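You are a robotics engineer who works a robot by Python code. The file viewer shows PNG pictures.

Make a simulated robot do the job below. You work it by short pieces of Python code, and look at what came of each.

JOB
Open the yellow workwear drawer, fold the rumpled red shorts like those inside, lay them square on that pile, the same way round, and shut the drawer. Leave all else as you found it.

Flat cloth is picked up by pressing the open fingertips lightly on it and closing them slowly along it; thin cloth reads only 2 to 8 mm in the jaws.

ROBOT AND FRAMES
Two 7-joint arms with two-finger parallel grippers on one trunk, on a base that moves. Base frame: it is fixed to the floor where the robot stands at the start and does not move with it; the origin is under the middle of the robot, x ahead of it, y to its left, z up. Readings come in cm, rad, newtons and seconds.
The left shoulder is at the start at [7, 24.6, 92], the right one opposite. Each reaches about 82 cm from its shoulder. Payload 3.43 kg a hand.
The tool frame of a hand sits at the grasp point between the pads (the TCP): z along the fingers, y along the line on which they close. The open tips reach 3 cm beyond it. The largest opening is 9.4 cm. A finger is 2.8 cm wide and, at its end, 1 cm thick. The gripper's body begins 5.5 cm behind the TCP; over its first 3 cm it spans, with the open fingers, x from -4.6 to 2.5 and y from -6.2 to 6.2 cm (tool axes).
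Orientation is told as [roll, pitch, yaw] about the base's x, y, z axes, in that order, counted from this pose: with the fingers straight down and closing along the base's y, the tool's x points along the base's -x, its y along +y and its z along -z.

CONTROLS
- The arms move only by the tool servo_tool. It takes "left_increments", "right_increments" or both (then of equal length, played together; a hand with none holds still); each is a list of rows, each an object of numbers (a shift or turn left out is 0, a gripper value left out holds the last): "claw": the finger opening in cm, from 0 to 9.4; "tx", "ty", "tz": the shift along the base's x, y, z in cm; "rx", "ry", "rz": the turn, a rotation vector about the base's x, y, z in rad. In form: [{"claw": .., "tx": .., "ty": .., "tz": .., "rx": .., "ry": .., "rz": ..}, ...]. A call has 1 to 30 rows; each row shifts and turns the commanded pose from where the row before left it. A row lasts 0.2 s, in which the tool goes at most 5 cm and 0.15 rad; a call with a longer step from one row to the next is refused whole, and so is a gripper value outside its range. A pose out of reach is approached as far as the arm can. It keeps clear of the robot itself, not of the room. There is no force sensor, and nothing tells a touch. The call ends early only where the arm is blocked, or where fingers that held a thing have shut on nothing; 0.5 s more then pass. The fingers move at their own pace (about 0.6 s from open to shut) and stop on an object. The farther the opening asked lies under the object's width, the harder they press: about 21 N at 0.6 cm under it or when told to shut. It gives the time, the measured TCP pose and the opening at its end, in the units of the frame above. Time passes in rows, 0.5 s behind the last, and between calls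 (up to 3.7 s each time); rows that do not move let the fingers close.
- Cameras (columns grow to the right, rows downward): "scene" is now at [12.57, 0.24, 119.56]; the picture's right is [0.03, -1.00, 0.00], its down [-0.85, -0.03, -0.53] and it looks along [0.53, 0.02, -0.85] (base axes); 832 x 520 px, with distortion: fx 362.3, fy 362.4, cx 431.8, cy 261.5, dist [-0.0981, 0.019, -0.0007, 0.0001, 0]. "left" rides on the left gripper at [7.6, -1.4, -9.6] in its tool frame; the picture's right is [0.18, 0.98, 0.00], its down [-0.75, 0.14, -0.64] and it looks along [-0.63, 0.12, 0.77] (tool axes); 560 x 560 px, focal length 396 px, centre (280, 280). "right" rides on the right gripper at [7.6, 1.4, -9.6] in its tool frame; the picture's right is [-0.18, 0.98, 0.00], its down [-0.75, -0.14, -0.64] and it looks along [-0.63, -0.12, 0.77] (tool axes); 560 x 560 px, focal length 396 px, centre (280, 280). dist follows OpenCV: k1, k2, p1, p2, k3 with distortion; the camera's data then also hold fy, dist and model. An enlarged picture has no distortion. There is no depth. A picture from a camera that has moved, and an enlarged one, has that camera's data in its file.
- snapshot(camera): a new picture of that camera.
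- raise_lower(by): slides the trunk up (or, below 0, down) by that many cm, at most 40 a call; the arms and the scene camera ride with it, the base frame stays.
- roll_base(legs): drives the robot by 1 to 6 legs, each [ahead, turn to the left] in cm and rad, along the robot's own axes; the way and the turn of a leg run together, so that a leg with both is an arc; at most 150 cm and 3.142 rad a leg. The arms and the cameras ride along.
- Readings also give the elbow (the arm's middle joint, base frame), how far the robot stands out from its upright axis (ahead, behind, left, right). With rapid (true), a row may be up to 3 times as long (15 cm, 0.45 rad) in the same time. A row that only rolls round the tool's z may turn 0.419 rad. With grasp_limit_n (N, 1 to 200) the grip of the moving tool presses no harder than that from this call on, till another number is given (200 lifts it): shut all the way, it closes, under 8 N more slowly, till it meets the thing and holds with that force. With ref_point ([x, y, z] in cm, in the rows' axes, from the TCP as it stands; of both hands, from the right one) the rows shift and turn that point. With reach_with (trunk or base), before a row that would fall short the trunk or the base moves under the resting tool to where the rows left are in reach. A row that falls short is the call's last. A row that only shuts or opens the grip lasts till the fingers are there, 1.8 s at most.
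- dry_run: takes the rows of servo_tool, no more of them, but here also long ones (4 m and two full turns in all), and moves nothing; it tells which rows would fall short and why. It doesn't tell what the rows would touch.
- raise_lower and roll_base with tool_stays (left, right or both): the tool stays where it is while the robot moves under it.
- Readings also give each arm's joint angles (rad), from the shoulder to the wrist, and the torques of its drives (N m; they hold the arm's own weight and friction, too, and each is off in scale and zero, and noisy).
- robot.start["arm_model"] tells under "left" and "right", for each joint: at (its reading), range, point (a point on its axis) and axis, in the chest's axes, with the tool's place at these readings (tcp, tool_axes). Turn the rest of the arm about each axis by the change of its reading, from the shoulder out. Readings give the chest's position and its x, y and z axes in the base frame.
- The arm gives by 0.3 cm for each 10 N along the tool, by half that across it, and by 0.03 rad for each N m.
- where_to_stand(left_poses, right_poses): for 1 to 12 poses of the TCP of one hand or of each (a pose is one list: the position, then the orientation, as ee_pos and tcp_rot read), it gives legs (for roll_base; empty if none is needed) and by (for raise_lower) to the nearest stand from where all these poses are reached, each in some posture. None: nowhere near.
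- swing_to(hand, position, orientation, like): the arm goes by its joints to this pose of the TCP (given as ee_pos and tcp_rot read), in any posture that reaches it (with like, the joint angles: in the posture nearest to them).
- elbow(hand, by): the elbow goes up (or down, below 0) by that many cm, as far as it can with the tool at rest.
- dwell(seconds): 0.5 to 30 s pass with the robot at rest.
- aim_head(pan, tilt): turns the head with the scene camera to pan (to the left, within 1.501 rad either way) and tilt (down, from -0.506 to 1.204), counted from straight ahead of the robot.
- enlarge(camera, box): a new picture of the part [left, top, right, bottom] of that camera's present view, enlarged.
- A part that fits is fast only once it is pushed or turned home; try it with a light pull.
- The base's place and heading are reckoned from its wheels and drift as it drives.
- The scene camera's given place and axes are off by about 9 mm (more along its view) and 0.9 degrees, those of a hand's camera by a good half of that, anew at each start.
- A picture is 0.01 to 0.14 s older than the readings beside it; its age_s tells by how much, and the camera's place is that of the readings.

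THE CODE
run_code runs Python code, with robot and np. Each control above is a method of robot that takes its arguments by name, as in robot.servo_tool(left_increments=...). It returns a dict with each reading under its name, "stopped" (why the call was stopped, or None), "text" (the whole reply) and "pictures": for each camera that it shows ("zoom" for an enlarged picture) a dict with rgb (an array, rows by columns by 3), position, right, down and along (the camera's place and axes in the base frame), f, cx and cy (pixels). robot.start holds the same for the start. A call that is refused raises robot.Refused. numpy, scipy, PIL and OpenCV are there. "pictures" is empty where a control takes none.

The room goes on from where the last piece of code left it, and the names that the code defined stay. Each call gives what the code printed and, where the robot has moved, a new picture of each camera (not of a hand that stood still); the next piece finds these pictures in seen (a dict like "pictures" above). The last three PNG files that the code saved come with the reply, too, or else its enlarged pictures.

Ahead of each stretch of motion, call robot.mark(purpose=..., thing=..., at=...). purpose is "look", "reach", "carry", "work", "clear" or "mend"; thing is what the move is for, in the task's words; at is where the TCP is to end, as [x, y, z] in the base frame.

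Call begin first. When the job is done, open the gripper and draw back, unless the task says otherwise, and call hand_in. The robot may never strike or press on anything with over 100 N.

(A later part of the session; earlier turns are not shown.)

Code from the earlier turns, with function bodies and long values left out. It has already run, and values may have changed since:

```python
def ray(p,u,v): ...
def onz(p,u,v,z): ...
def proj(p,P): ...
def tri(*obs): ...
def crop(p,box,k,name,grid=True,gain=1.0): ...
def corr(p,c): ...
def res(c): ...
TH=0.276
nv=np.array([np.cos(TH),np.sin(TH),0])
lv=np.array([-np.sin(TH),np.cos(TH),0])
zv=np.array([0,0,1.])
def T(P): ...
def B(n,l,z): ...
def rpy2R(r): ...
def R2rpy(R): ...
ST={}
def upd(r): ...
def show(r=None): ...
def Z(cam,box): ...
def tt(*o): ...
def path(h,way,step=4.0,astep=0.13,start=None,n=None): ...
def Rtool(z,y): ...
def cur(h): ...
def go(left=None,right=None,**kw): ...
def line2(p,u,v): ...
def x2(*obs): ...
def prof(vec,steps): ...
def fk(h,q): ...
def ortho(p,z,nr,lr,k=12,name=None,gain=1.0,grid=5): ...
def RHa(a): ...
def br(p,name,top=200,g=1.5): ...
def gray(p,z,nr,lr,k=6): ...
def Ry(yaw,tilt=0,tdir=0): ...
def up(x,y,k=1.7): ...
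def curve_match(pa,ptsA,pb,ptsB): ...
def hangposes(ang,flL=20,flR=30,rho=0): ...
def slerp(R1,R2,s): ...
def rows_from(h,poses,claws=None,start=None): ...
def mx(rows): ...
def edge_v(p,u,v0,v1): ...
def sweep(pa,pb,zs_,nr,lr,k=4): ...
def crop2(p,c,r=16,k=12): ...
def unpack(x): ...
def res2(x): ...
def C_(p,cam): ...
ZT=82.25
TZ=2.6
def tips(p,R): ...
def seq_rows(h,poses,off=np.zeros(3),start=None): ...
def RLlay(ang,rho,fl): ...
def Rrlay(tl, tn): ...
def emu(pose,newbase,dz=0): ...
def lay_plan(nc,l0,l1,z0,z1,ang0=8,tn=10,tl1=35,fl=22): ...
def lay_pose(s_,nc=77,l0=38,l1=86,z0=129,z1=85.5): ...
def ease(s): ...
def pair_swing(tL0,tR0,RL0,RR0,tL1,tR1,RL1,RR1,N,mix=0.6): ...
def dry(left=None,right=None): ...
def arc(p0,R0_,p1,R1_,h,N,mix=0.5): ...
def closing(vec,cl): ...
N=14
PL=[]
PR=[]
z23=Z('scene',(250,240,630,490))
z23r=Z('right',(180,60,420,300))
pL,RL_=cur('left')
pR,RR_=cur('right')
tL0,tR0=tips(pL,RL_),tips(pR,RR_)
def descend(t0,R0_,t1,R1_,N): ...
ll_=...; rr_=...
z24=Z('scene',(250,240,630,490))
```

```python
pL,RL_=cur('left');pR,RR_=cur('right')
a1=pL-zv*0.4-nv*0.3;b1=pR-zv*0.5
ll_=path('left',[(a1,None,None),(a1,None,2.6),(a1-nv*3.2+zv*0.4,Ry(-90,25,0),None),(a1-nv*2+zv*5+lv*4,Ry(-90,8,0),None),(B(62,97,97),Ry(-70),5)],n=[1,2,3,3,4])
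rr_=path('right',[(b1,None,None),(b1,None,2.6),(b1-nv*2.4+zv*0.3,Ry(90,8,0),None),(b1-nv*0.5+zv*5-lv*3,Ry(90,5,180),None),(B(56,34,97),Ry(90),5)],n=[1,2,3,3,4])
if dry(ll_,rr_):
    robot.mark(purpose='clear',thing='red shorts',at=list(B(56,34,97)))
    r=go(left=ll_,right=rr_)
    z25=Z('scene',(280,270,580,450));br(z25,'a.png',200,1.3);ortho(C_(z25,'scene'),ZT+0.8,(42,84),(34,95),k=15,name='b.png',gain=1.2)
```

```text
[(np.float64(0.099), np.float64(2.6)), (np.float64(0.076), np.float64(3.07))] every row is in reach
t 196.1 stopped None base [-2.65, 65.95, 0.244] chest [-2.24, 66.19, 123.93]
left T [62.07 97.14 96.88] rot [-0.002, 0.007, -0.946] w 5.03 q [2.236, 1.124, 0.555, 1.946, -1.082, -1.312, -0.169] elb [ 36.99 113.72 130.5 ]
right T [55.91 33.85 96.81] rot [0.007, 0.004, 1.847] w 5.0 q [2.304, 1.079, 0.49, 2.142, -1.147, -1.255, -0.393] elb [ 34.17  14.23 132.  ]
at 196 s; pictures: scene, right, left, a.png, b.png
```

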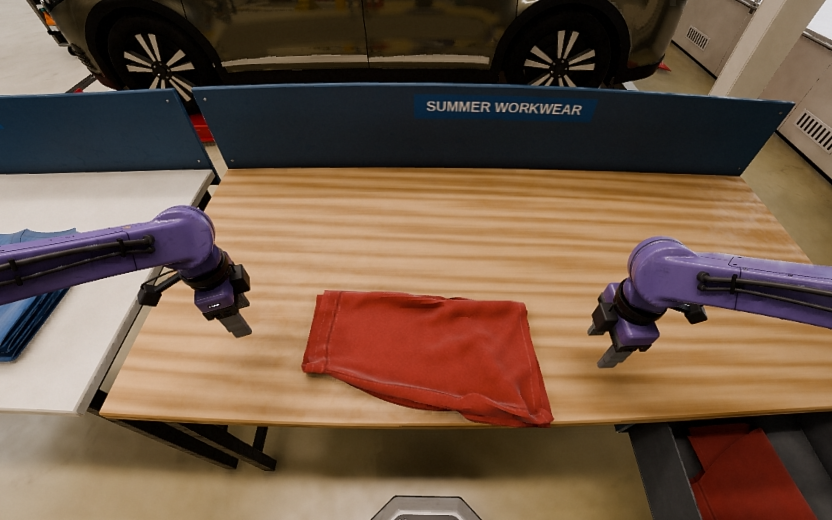

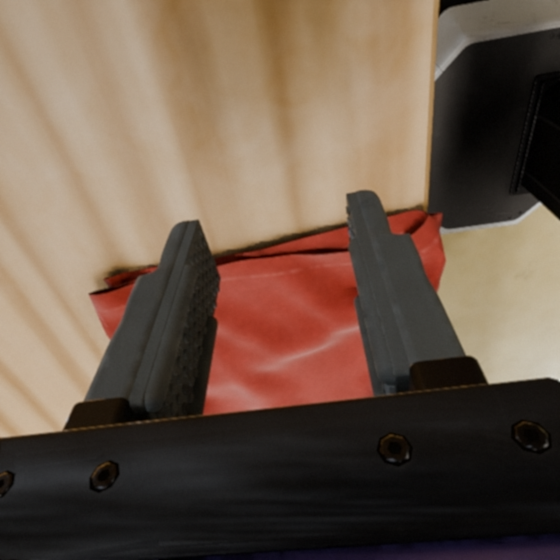

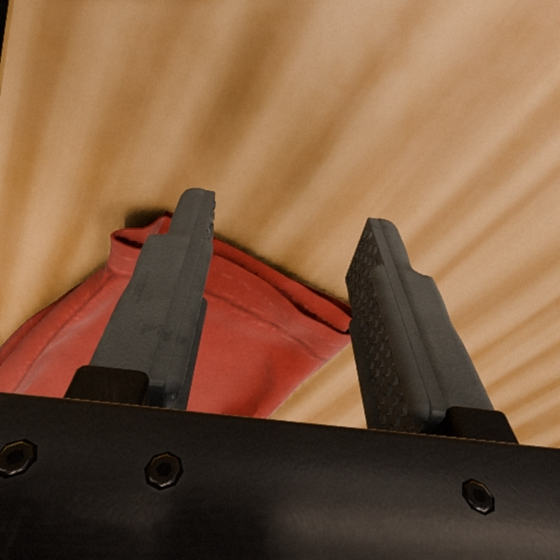

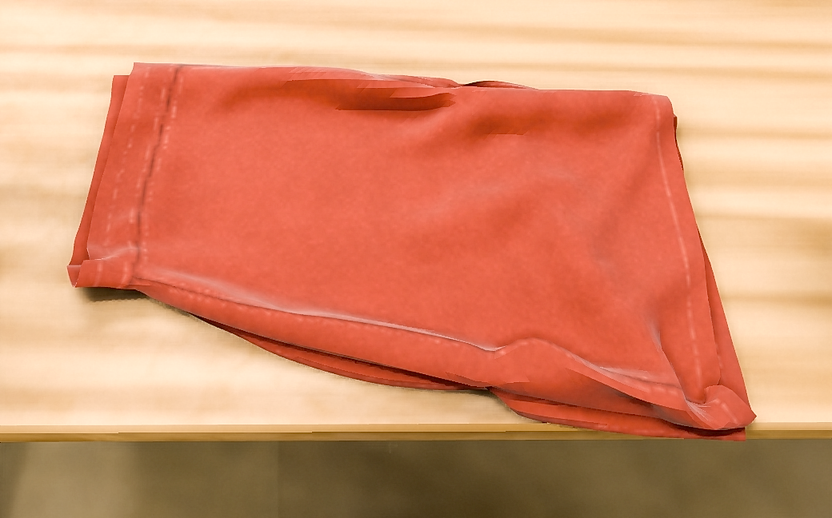

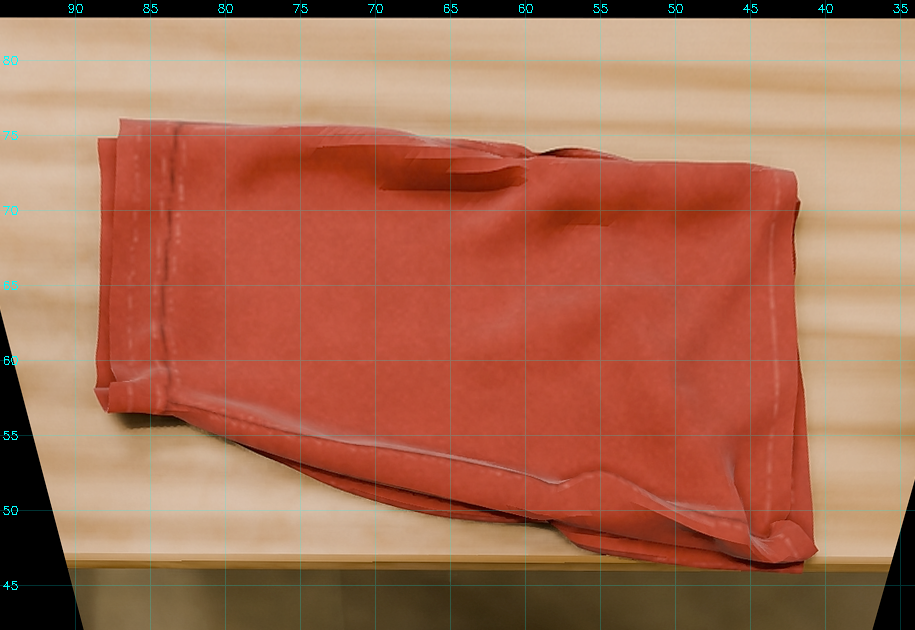

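```python
S25=dict(seen)
za_=Z('scene',(295,345,435,430));br(za_,'a.png',200,1.2)
zb_=Z('scene',(420,355,560,440));br(zb_,'b.png',200,1.2)
zc_=Z('left',(0,190,230,420));br(zc_,'c.png',200,1.2)
```

```text
at 196 s; pictures: a.png, b.png, c.png
```

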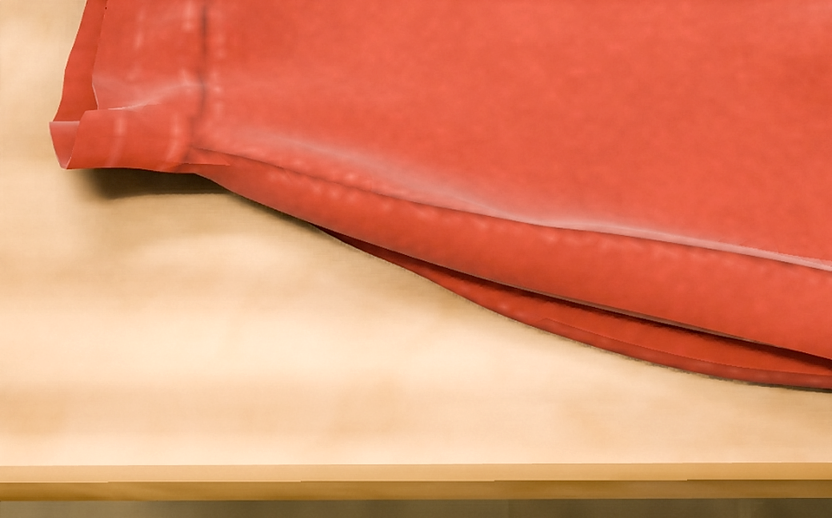

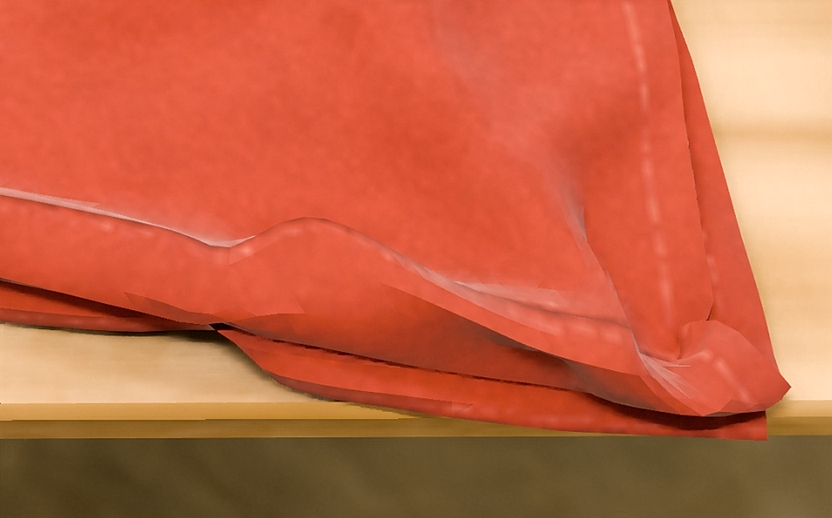

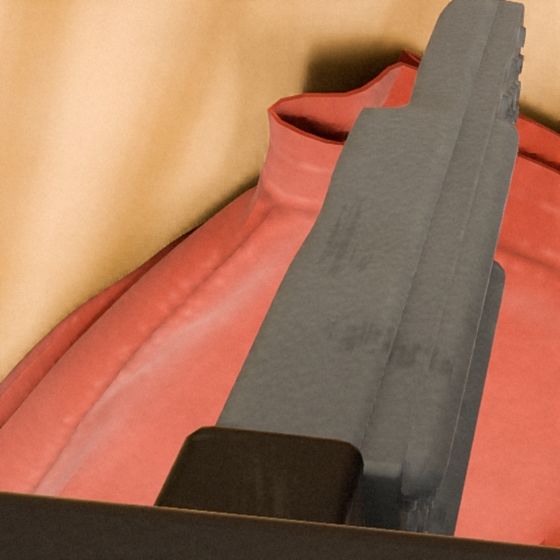

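```python
a_=C_(za_,'scene');c_=C_(zc_,'left');b_=C_(zb_,'scene')
curve_match(c_,[(280,205),(225,255),(160,325),(100,400),(50,470)],a_,[(195,147),(280,168),(380,195),(450,208),(530,226),(620,233),(720,250),(830,272)])
print('waist corner',tt((c_,272,108),(a_,66,168)),tt((c_,272,108),(a_,50,122)))
zr_=Z('right',(200,190,460,450));br(zr_,'a.png',200,1.2)
```

```text
[280 205] [271. 166.] [56.77 81.16 82.44] 0.0
[225 255] [312. 177.] [55.92 79.47 83.64] 0.0
[160 325] [424. 203.] [54.89 75.59 83.92] 0.0
[100 400] [558. 228.] [53.93 71.11 84.23] 0.01
[ 50 470] [688. 245.] [53.17 66.85 84.75] 0.0
waist corner (array([55.72, 87.02, 85.31]), [0.12, 0.12]) (array([56.29, 87.63, 86.44]), [0.4, 0.4])
at 196 s; pictures: a.png
```

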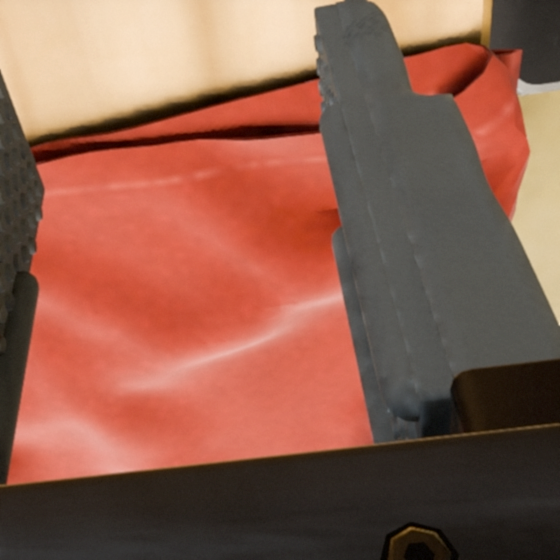

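```python
GL=B(54.1,71.5,83.55+TZ);RLp=Ry(-102)
GR=B(51.4,52.5,83.6+TZ);RRp=Ry(75)
ll_=path('left',[(GL+zv*5,RLp,4.2),(GL+zv*1.2,None,None),(GL,None,None)],n=[8,2,1])
rr_=path('right',[(GR+zv*5,RRp,4.2),(GR+zv*1.2,None,None),(GR,None,None)],n=[8,2,1])
if dry(ll_,rr_):
    robot.mark(purpose='reach',thing='rolled side seam of the red shorts',at=list(GL))
    r=go(left=ll_,right=rr_)
```

```text
[(np.float64(0.07), np.float64(3.43)), (np.float64(0.033), np.float64(2.5))] every row is in reach
t 198.8 stopped None base [-2.65, 65.95, 0.244] chest [-2.32, 66.18, 124.13]
left T [54.02 71.58 86.08] rot [0.002, -0.005, -1.505] w 4.22 q [1.752, 0.391, 0.801, 1.965, -1.424, -1.002, 0.072] elb [ 51.44  96.85 127.1 ]
right T [51.29 52.55 86.37] rot [-0.004, 0.007, 1.586] w 4.22 q [1.848, 0.387, 0.695, 2.068, -1.471, -0.915, 0.524] elb [ 48.89  29.49 129.5 ]
at 199 s; pictures: scene, right, left
```

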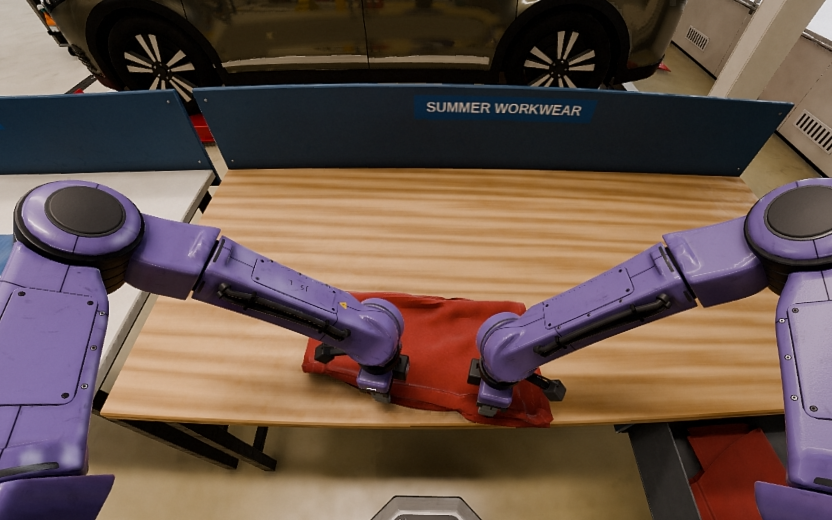

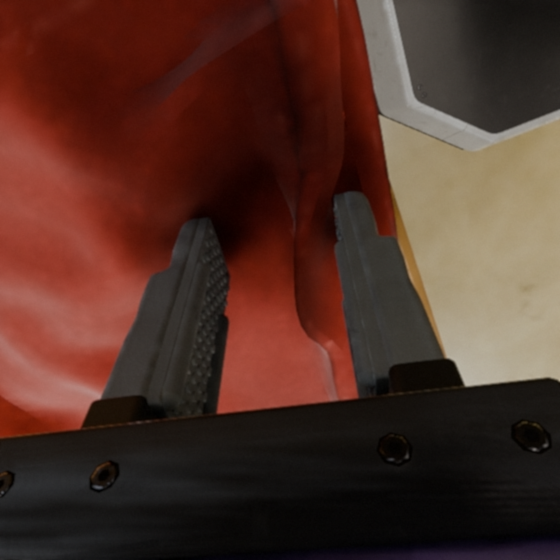

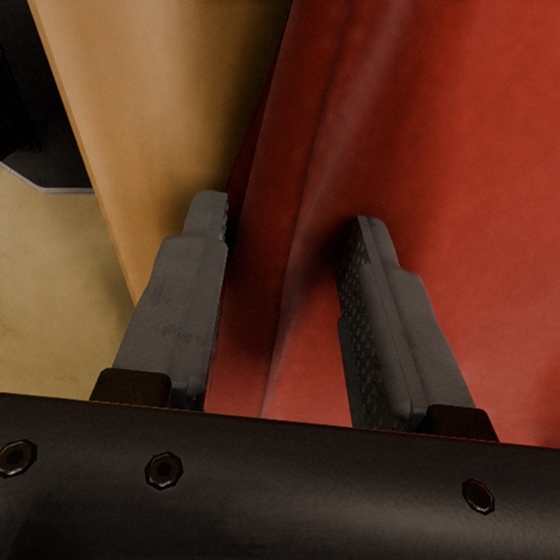

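```python
ll_=closing(-nv*1.2,(3.3,2.3,1.3))+[{'claw':0}]
rr_=closing(-nv*1.0,(3.3,2.3,1.3))+[{'claw':0}]
robot.mark(purpose='work',thing='rolled side seam of the red shorts',at=list(B(51.3,71.5,86.3)))
r=go(left=ll_,right=rr_)
if ST['left_grip_width']>0.15 or ST['right_grip_width']>0.15:
    pL,RL_=cur('left');pR,RR_=cur('right')
    R1l=Ry(-102,20,0);R1r=Ry(80,15,0)
    ll_=rows_from('left',arc(pL,RL_,B(51.8,71.6,83.9)-R1l[:,2]*TZ,R1l,1.0,5));rr_=rows_from('right',arc(pR,RR_,B(48.0,52.3,83.9)-R1r[:,2]*TZ,R1r,1.0,5))
    if dry(ll_,rr_): r=go(left=ll_,right=rr_)
```

```text
t 204.8 stopped None base [-2.65, 65.95, 0.244] chest [-2.24, 66.18, 124.12]
left T [52.87 71.48 86.13] rot [0.002, 0.003, -1.504] w 0.37 q [1.765, 0.377, 0.791, 2.0, -1.445, -1.004, 0.122] elb [ 51.45  96.53 127.4 ]
right T [50.43 52.52 86.22] rot [0.002, 0.0, 1.587] w 0.44 q [1.85, 0.389, 0.684, 2.096, -1.503, -0.902, 0.553] elb [ 48.86  29.4  129.5 ]
[(np.float64(0.088), np.float64(0.7)), (np.float64(0.071), np.float64(0.9))] every row is in reach
t 206.4 stopped None base [-2.64, 65.95, 0.244] chest [-2.23, 66.22, 124.24]
left T [50.96 71.62 86.31] rot [0.346, 0.065, -1.492] w 0.37 q [1.766, 0.304, 0.714, 2.213, -2.005, -1.187, 0.782] elb [ 51.95  94.62 127.5 ]
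right T [47.31 52.28 86.42] rot [-0.26, -0.044, 1.676] w 0.27 q [1.838, 0.347, 0.628, 2.311, -2.03, -1.08, 1.091] elb [ 49.35  30.4  129.3 ]
at 206 s; pictures: scene, right, left
```

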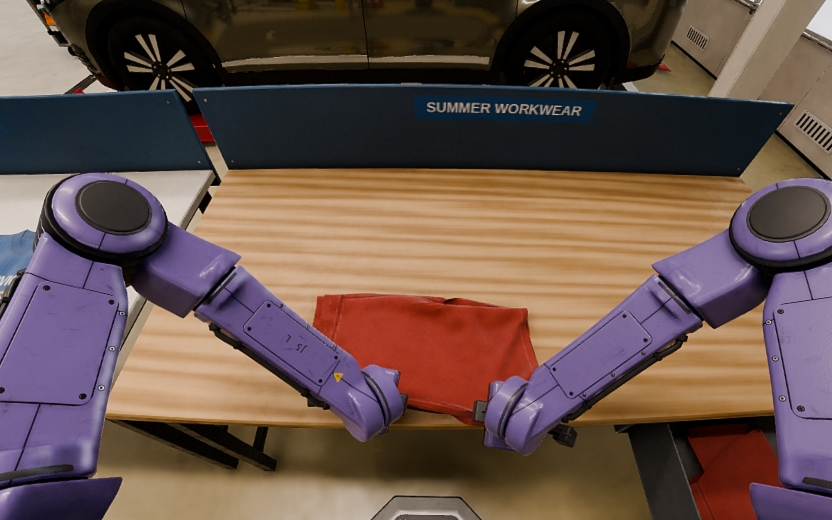

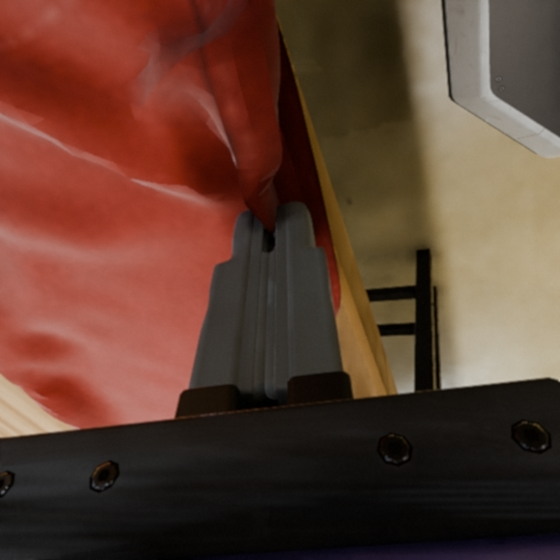

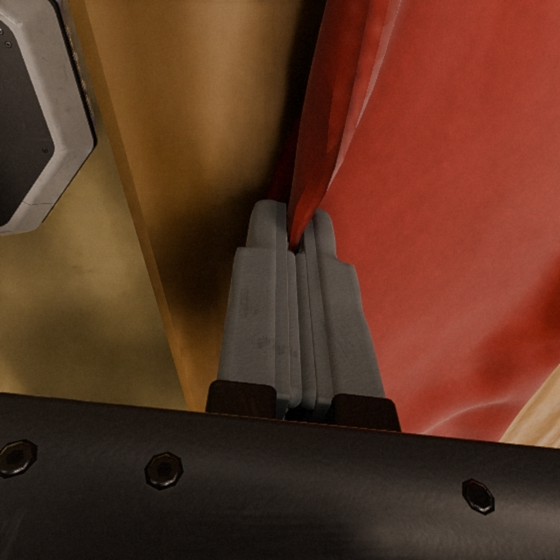

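```python
pL,RL_=cur('left');pR,RR_=cur('right')
ll_=path('left',[(pL,None,2.8),(pL-nv*2.6+zv*0.1,Ry(-102,15,0),None),(pL-nv*1.5+zv*5+lv*2,Ry(-95,3,0),None),(B(54,96,97),Ry(-10),5.5)],n=[2,2,2,11])
rr_=path('right',[(pR,None,2.8),(pR-nv*2.3+zv*0.1,Ry(80,8,0),None),(pR-nv*0.5+zv*5-lv*2,Ry(80,5,180),None),(B(55,33,102),Ry(20),5.5)],n=[2,2,2,11])
if dry(ll_,rr_):
    robot.mark(purpose='clear',thing='red shorts',at=list(B(54,96,97)))
    r=go(left=ll_,right=rr_)
    z26=Z('scene',(280,270,580,450));br(z26,'a.png',200,1.3);ortho(C_(z26,'scene'),ZT+0.8,(42,84),(34,95),k=15,name='b.png',gain=1.2)
```

```text
[(np.float64(0.135), np.float64(2.7)), (np.float64(0.113), np.float64(2.8))] every row is in reach
t 210.7 stopped None base [-2.65, 65.95, 0.244] chest [-2.21, 66.17, 124.11]
left T [53.96 95.96 97.05] rot [-0.007, 0.007, 0.103] w 5.47 q [2.651, 1.269, 0.14, 2.257, -1.21, -1.321, 1.011] elb [ 31.38 115.94 130.7 ]
right T [ 54.96  32.98 101.93] rot [0.0, 0.0, 0.623] w 5.47 q [2.684, 0.918, 0.192, 2.208, -0.939, -1.14, 0.686] elb [ 31.88  16.43 139.  ]
at 211 s; pictures: scene, right, left, a.png, b.png
```

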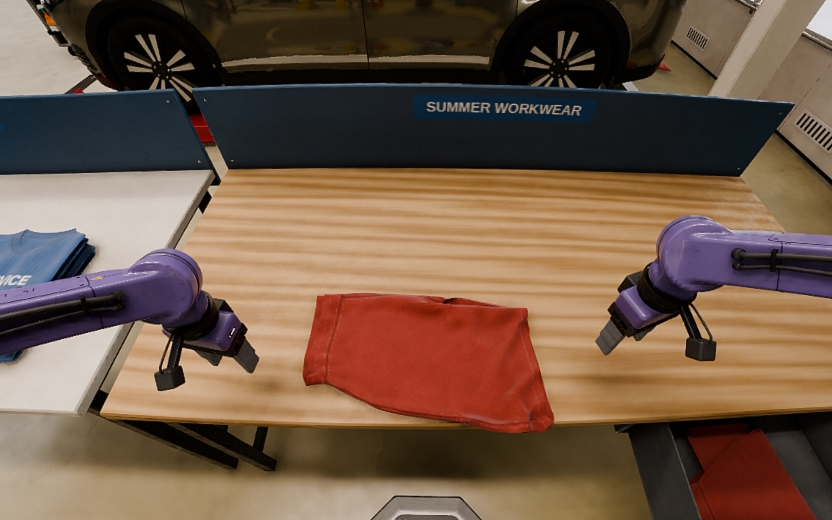

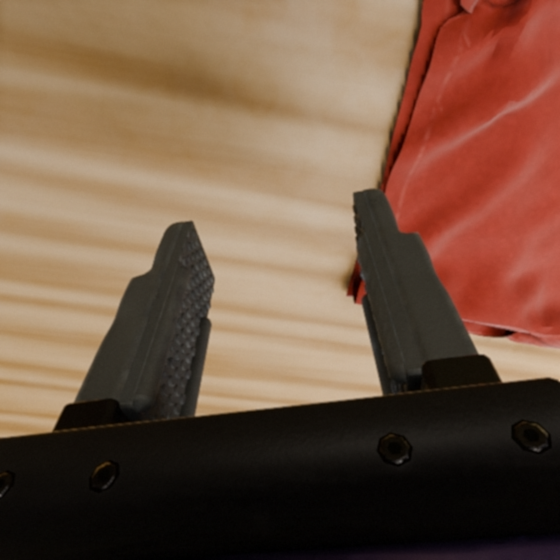

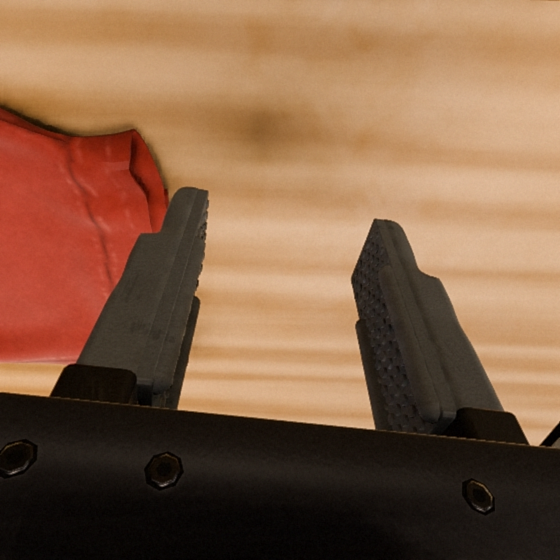

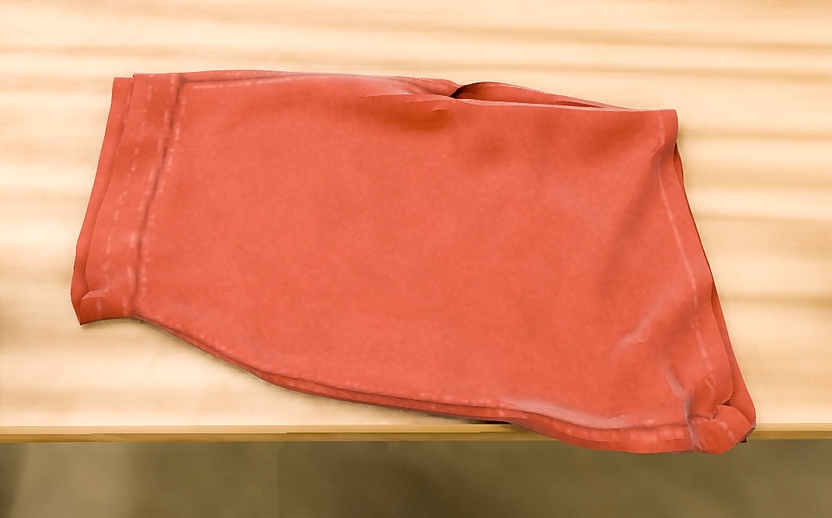

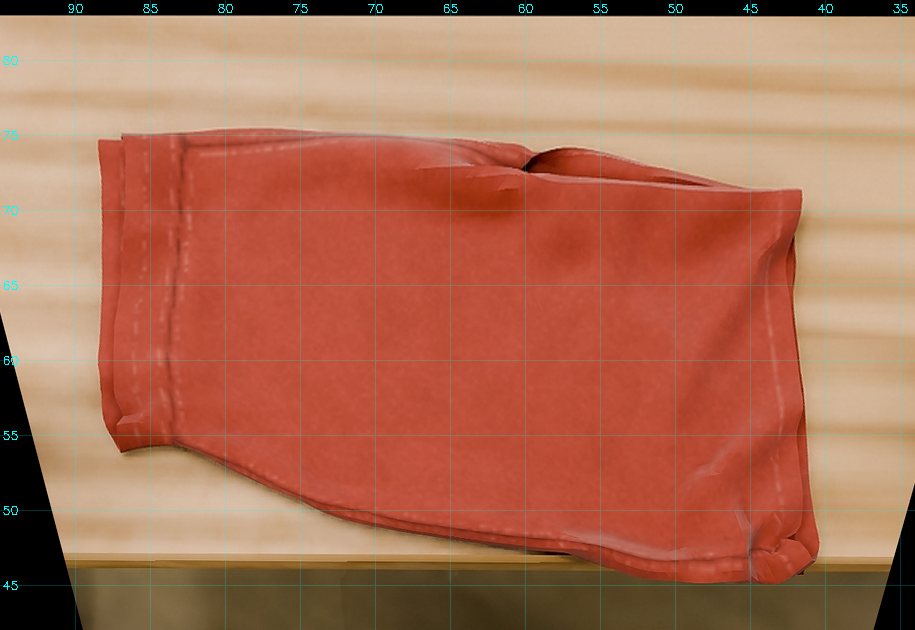

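```python
S26=dict(seen)
za_=Z('scene',(290,335,380,400));br(za_,'a.png',200,1.5)
zc_=Z('left',(20,100,190,270));br(zc_,'c.png',160,1.6)
print(tt((C_(S26['scene'],'scene'),305,385),(C_(S26['left'],'left'),135,129)))
```

```text
(array([54.13, 87.28, 82.9 ]), [0.03, 0.03])
at 211 s; pictures: a.png, c.png
```

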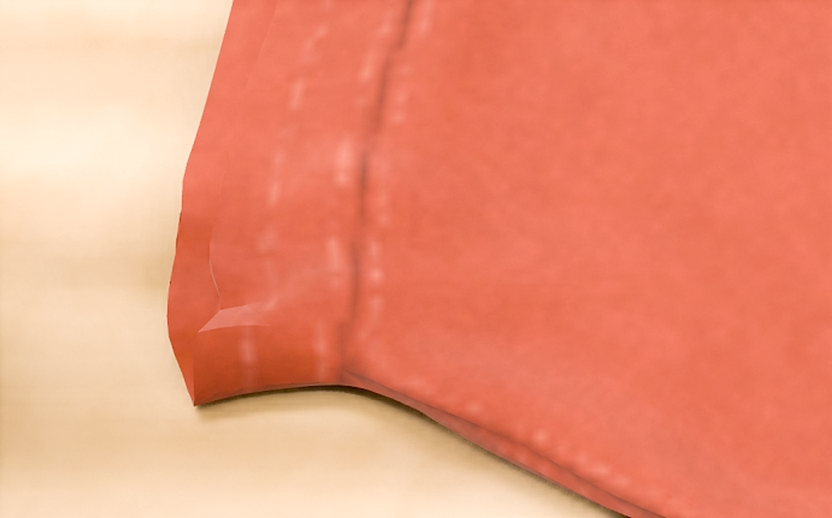

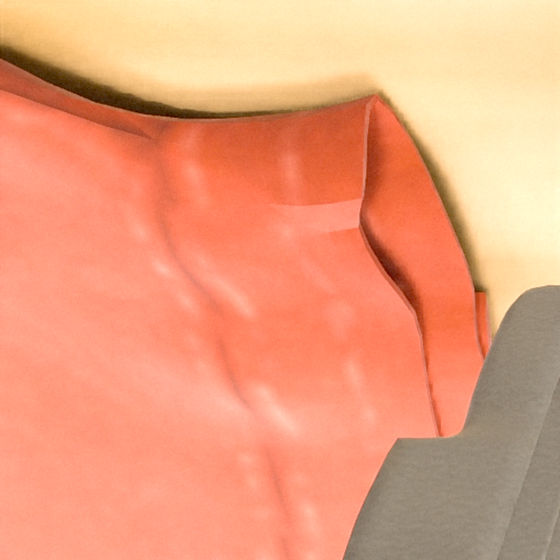

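```python
nb=(23,61.7,-35)
Rw=Ry(0,6,-90)
key=[(B(65,87.4,85.2),Rw),(B(65,75,106),Ry(0)),(B(64.5,60,111),Ry(0)),(B(64,45,103),Ry(0,12,90)),(B(63.7,36.5,87),Ry(0,25,90))]
print(dry(path('left',[(*emu(k,nb),None) for k in key],n=[6,3,3,3,3])))
```

```text
[(np.float64(0.126), np.float64(8.07))] left hand would fall short: row 8, 9, 10, 11, 12, 13, 14, 15, 16, 17, 18 (row 8: joint 4 at its end (1 is at the shoulder); short by 6.2 cm and 0.035 rad; another posture of the arm reaches the last pose; with reach_with the robot looks for a place from which the rows are in reach)
False
at 211 s; pictures: scene
```

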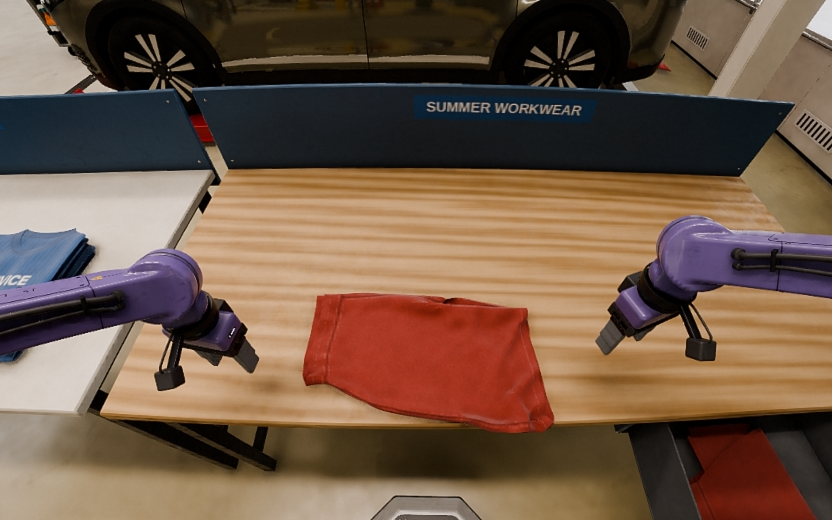

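```python
for nb,tl in(((15.4,64.2,-38),15),((15.4,64.2,-45),22),((17.5,63.5,-38),20)):
    key=[(B(65,87.4,85.2),Rw),(B(65,75,106),Ry(0)),(B(64.5,60,111),Ry(0)),(B(64,45,103),Ry(0,8,90)),(B(63.7,36.5,87),Ry(0,tl,90))]
    print(nb,dry(path('left',[(*emu(k,nb),None) for k in key],n=[6,3,3,3,3])))
```

```text
[(np.float64(0.135), np.float64(8.07))] every row is in reach
(15.4, 64.2, -38) True
[(np.float64(0.155), np.float64(8.07))] every row is in reach
(15.4, 64.2, -45) True
[(np.float64(0.135), np.float64(8.07))] every row is in reach
(17.5, 63.5, -38) True
at 211 s; pictures: scene
```

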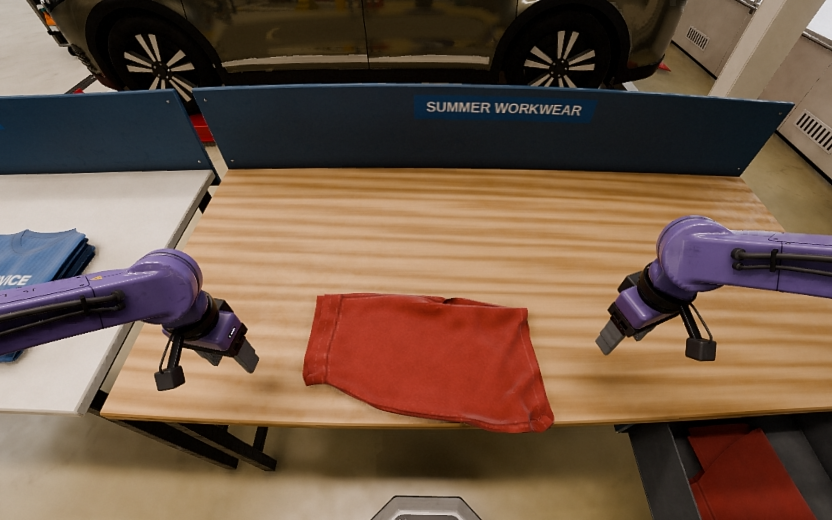

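```python
robot.mark(purpose='reach',thing='waistband of the red shorts',at=list(B(65,87.4,85.2)))
r=go(left=path('left',[(B(65,87.8,91),Rw,5.5)],n=[5]))
show(robot.roll_base(legs=[[0,-0.75]],tool_stays='left'))
show(robot.aim_head(pan=0.6,tilt=1.0))
print(T([*ST['robot x, y, heading'][:2],0]),np.degrees(ST['robot x, y, heading'][2]-TH))
```

```text
t 212.4 stopped None base [-2.65, 65.95, 0.244] chest [-2.31, 66.21, 123.97]
left T [64.93 87.79 90.95] rot [-0.103, -0.002, 0.278] w 5.47 q [2.004, 0.763, 0.588, 1.796, -1.016, -0.925, 1.009] elb [ 45.32 106.79 131.  ]
right T [ 54.85  33.02 102.01] rot [-0.002, -0.002, 0.625] w 5.47 q [2.693, 0.92, 0.188, 2.211, -0.935, -1.145, 0.686] elb [ 31.79  16.46 138.9 ]
t 215.9 stopped None base [-2.09, 66.17, -0.023] chest [-2.23, 66.18, 124.09]
left T [64.96 87.85 90.96] rot [-0.105, -0.005, 0.276] w 5.47 q [2.403, 1.309, 0.211, 2.035, -1.276, -1.07, 1.154] elb [ 45.23 110.14 128.1 ]
right T [ 45.28  23.77 101.92] rot [-0.007, 0.004, 0.358] w 5.47 q [2.677, 0.925, 0.202, 2.208, -0.948, -1.155, 0.698] elb [ 18.77  13.81 138.8 ]
t 217.3 stopped None base [-2.09, 66.17, -0.023] chest [-2.23, 66.19, 124.09]
left T [64.98 87.85 90.97] rot [-0.105, -0.005, 0.276] w 5.47 q [2.402, 1.309, 0.211, 2.035, -1.276, -1.07, 1.154] elb [ 45.32 110.12 128.1 ]
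right T [ 45.28  23.77 101.92] rot [-0.007, 0.004, 0.358] w 5.47 q [2.679, 0.925, 0.202, 2.21, -0.948, -1.155, 0.698] elb [ 18.77  13.81 138.8 ]
[16.02 64.24  0.  ] -17.131438074411616
at 217 s; pictures: scene, right, left
```

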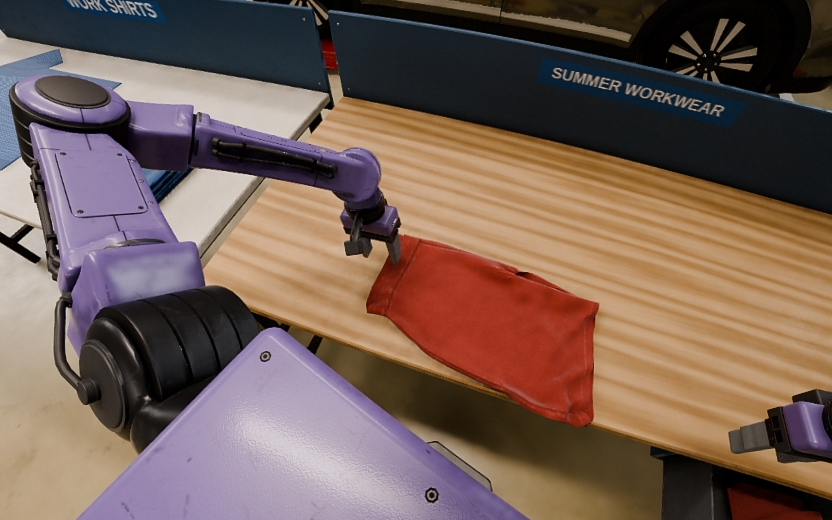

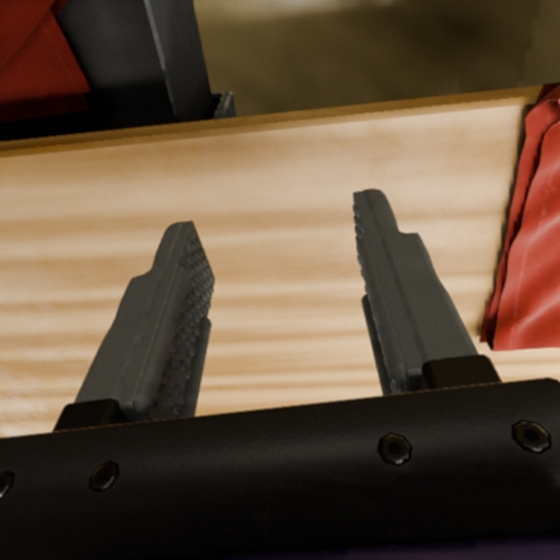

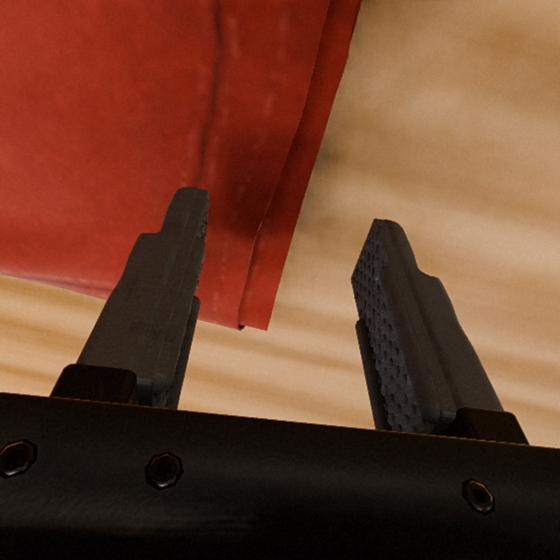

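```python
S27=dict(seen);l27=C_(S27['left'],'left');s27=C_(S27['scene'],'scene')
print([T(onz(l27,u,v,83.0)) for u,v in[(360,0),(318,150),(267,329),(240,327),(290,150)]])
print('hem',[T(onz(s27,u,v,83)) for u,v in[(599,303),(594,370),(592,420)]])
for tl in(0,12):
    key=[(B(65,87.4,85.2),Rw),(B(65,75,106),Ry(0)),(B(64.5,60,111),Ry(0)),(B(64,45,103),Ry(0,tl/2,90)),(B(63.7,36.5,87),Ry(0,tl,90))]
    dry(path('left',[(*k,None) for k in key],n=[2,3,3,3,3]))
```

```text
[array([58.15, 88.37, 83.  ]), array([63.67, 88.26, 83.  ]), array([75.5 , 87.96, 83.  ]), array([75.82, 86.26, 83.  ]), array([63.95, 87.05, 83.  ])]
hem [array([71.5 , 41.64, 83.  ]), array([56.53, 41.34, 83.  ]), array([47.16, 40.72, 83.  ])]
[(np.float64(0.035), np.float64(8.07))] left hand would fall short: row 14 (row 14: the arm would meet the robot's body; short by 1.4 cm and 0.0 rad; the last pose is in reach with the trunk moved by -5.0 cm; with reach_with the robot looks for a place from which the rows are in reach)
[(np.float64(0.035), np.float64(8.07))] left hand would fall short: row 14 (row 14: the arm would meet the robot's body; short by 5.9 cm and 0.035 rad; no clear posture reaches the last pose from here; it does with the base 10.0 cm ahead and 0.0 to the left and the trunk moved by -15.0; it does with the tool turned by [-0.506, -0.14, 0.0] rad about the base axes; with reach_with the robot looks for a place from which the rows are in rea
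at 217 s; pictures: scene
```

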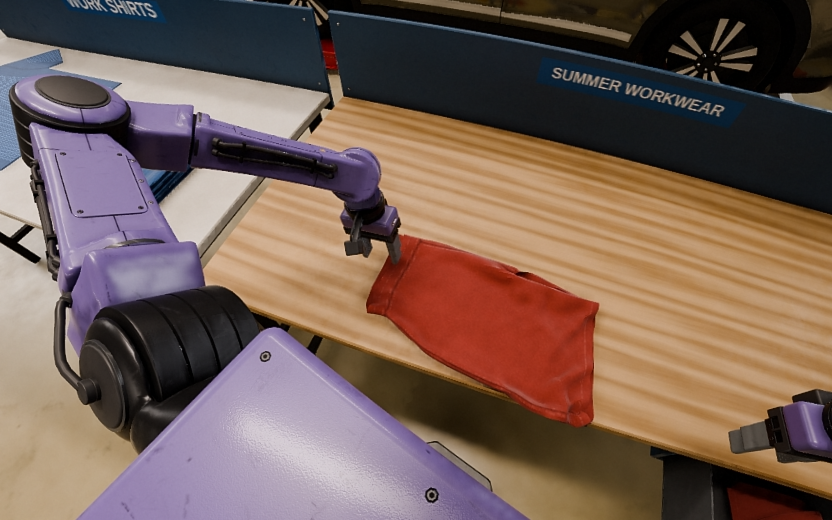

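```python
G=B(65,87.8,85.05)
r=go(left=path('left',[(G+zv*1.3,Rw,None),(G,None,None)],n=[3,2]))
print(ST['left_joint torques'])
zc_=Z('left',(150,120,420,390));br(zc_,'c.png',160,1.6)
```

```text
t 218.9 stopped None base [-2.1, 66.17, -0.023] chest [-2.31, 66.14, 124.1]
left T [64.98 87.77 85.36] rot [-0.101, 0.002, 0.278] w 5.47 q [2.11, 1.155, 0.302, 1.927, -1.325, -0.817, 1.101] elb [ 49.16 107.16 128.1 ]
right T [ 45.21  23.76 101.92] rot [-0.005, 0.002, 0.358] w 5.47 q [2.677, 0.925, 0.202, 2.21, -0.948, -1.154, 0.698] elb [ 18.77  13.81 138.8 ]
[8.61, -6.18, 4.91, -1.11, -0.18, 0.4, -0.12]
at 219 s; pictures: scene, left, c.png
```

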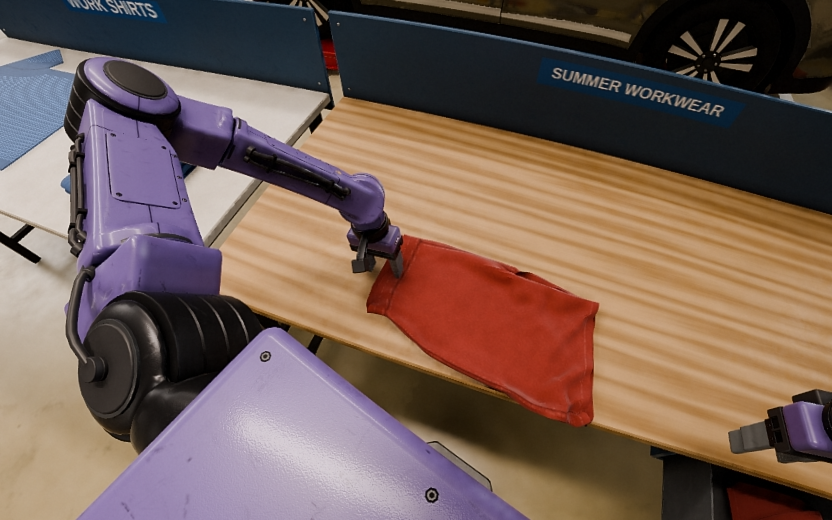

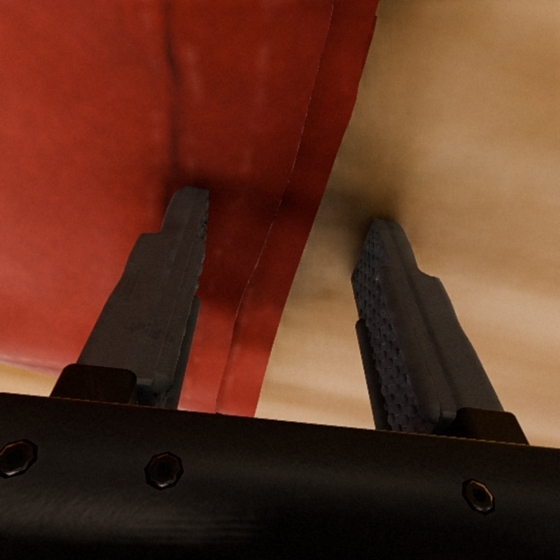

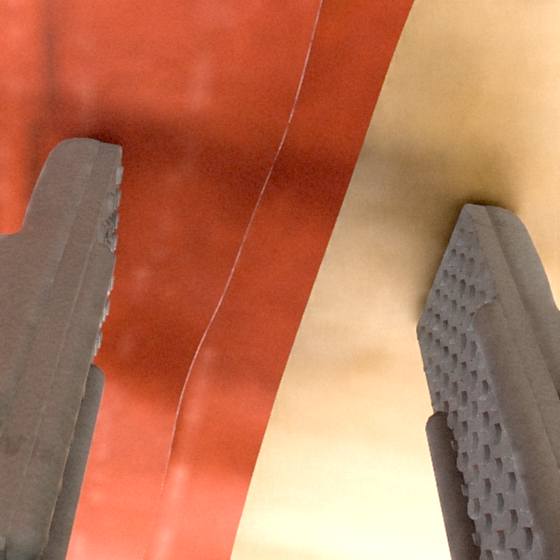

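```python
r=go(left=closing(-lv*1.9-zv*0.2,(4.8,4.1,3.4,2.7,2.0,1.4))+[{'claw':0}])
zc_=Z('left',(150,70,420,340));br(zc_,'c.png',160,1.6)
```

```text
t 220.7 stopped None base [-2.09, 66.17, -0.023] chest [-2.4, 66.11, 124.06]
left T [65.03 85.88 85.53] rot [-0.108, -0.011, 0.274] w 0.92 q [2.079, 1.11, 0.339, 1.939, -1.346, -0.794, 1.157] elb [ 50.13 106.16 128.3 ]
right T [ 45.14  23.75 101.94] rot [-0.005, 0.002, 0.358] w 5.47 q [2.679, 0.925, 0.201, 2.21, -0.946, -1.155, 0.698] elb [ 18.77  13.81 138.8 ]
at 221 s; pictures: scene, left, c.png
```

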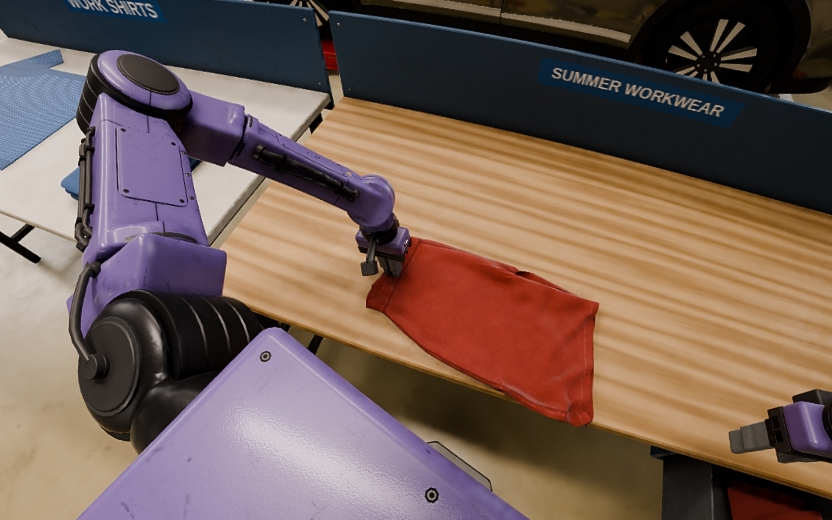

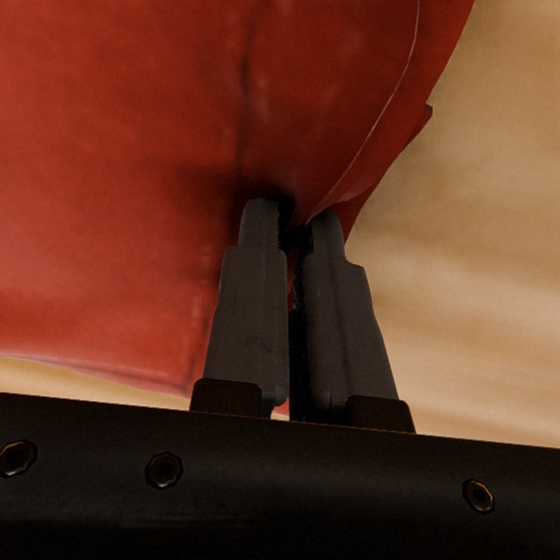

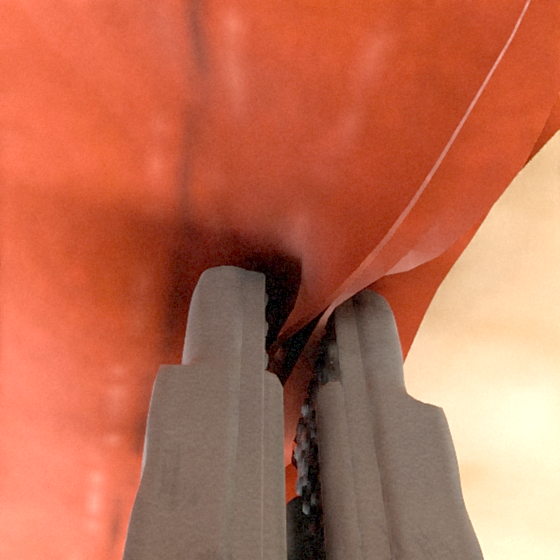

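```python
robot.mark(purpose='work',thing='red shorts, crosswise fold',at=list(B(63.7,37,87)))
pL,RL_=cur('left')
r=go(left=path('left',[(pL+zv*1.5,None,None),(pL+zv*5-lv*0.6,None,None)],n=[2,2]))
za_=Z('scene',(340,210,470,330));br(za_,'a.png',180,1.5)
zc_=Z('left',(150,20,500,370));br(zc_,'c.png',160,1.6)
```

```text
t 222.0 stopped None base [-2.09, 66.17, -0.023] chest [-2.21, 66.17, 124.07]
left T [65.01 85.34 89.85] rot [-0.105, -0.003, 0.276] w 0.54 q [2.264, 1.171, 0.29, 2.023, -1.276, -0.948, 1.196] elb [ 48.15 107.65 129.6 ]
right T [ 45.29  23.75 101.93] rot [-0.005, 0.003, 0.358] w 5.47 q [2.679, 0.925, 0.201, 2.21, -0.946, -1.155, 0.698] elb [ 18.68  13.83 138.8 ]
at 222 s; pictures: scene, left, a.png, c.png
```

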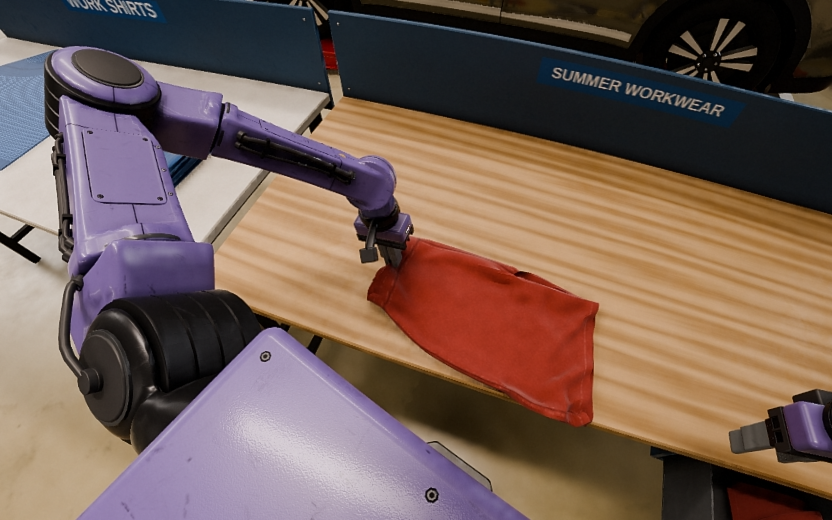

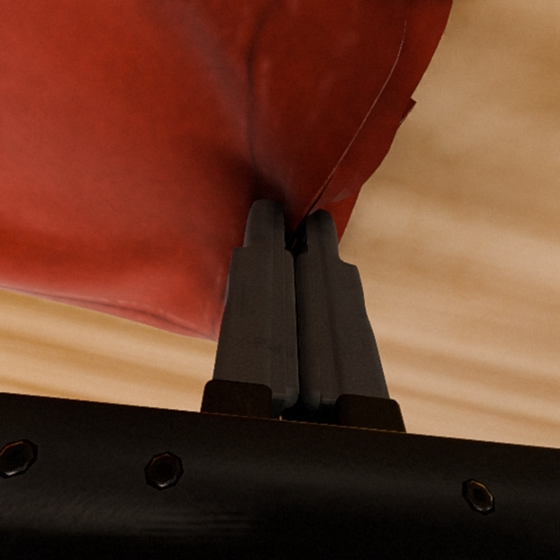

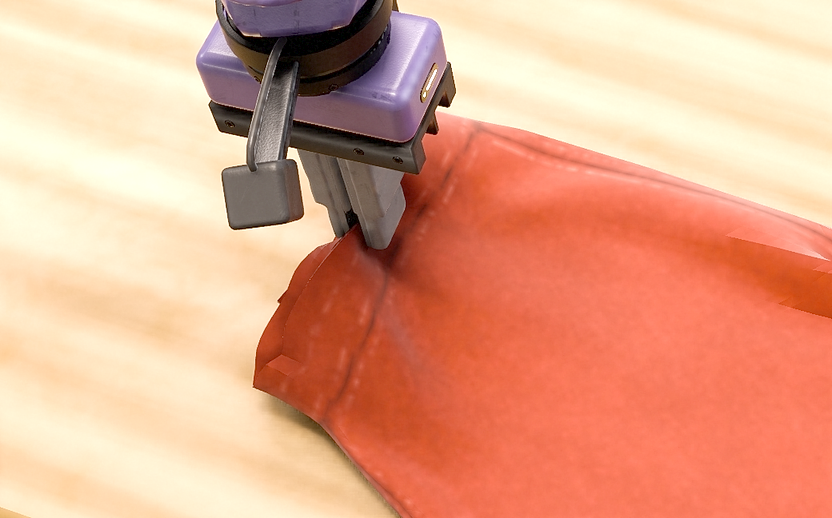

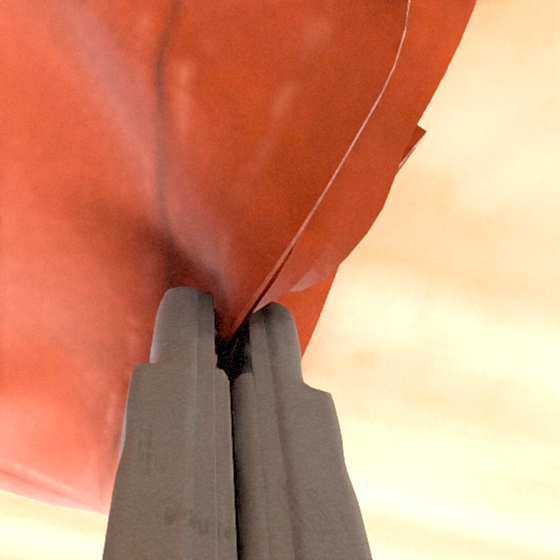

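```python
a_=C_(za_,'scene');c_=C_(zc_,'left')
print('lower corner',tt((a_,279,302),(c_,425,130)))
for uv in[(425,130),(340,265),(303,355)]:
    print(uv,[T(onz(c_,*uv,z_)) for z_ in(82.6,85,87)])
print(proj(c_,[B(n_,88.2,82.6) for n_ in(58,62,66,70,75)]),proj(a_,[B(n_,88.2,82.6) for n_ in(58,62,66,70,75)]))
```

```text
lower corner (array([60.18, 88.15, 85.38]), [0.0, 0.0])
(425, 130) [array([60.77, 88.87, 82.6 ]), array([60.27, 88.25, 85.  ]), array([59.84, 87.73, 87.  ])]
(340, 265) [array([64.56, 88.01, 82.6 ]), array([63.5 , 87.51, 85.  ]), array([62.62, 87.1 , 87.  ])]
(303, 355) [array([67.66, 87.85, 82.6 ]), array([66.15, 87.38, 85.  ]), array([64.89, 86.98, 87.  ])]
[[447.31 -13.64]
 [379.69 174.71]
 [330.67 311.26]
 [293.5  414.81]
 [258.01 513.66]] [[267.4  366.82]
 [299.61 300.  ]
 [330.14 236.65]
 [359.12 176.52]
 [393.35 105.51]]
at 222 s; pictures: none, as the robot has not moved
```

```python
pL,RL_=cur('left')
P=[]
for i in range(1,9):
    s_=i/8;a=np.radians(10+52*s_)
    P.append((B(65,59.6+25.6*np.cos(a)+1.5*s_,85.3+25*np.sin(a)),slerp(RL_,Ry(10),s_)))
r=go(left=rows_from('left',P))
za_=Z('scene',(330,150,560,370));br(za_,'a.png',180,1.5)
```

```text
t 224.3 stopped None base [-2.1, 66.17, -0.023] chest [-2.23, 66.25, 124.13]
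left T [ 65.    73.09 107.45] rot [-0.002, 0.005, 0.449] w 0.54 q [2.531, 0.745, 0.529, 2.056, -0.7, -1.272, 1.642] elb [ 49.47  99.07 140.9 ]
right T [ 45.3   23.83 101.95] rot [-0.007, 0.004, 0.358] w 5.47 q [2.677, 0.925, 0.202, 2.21, -0.948, -1.154, 0.698] elb [ 18.77  13.81 138.8 ]
at 224 s; pictures: scene, left, a.png
```

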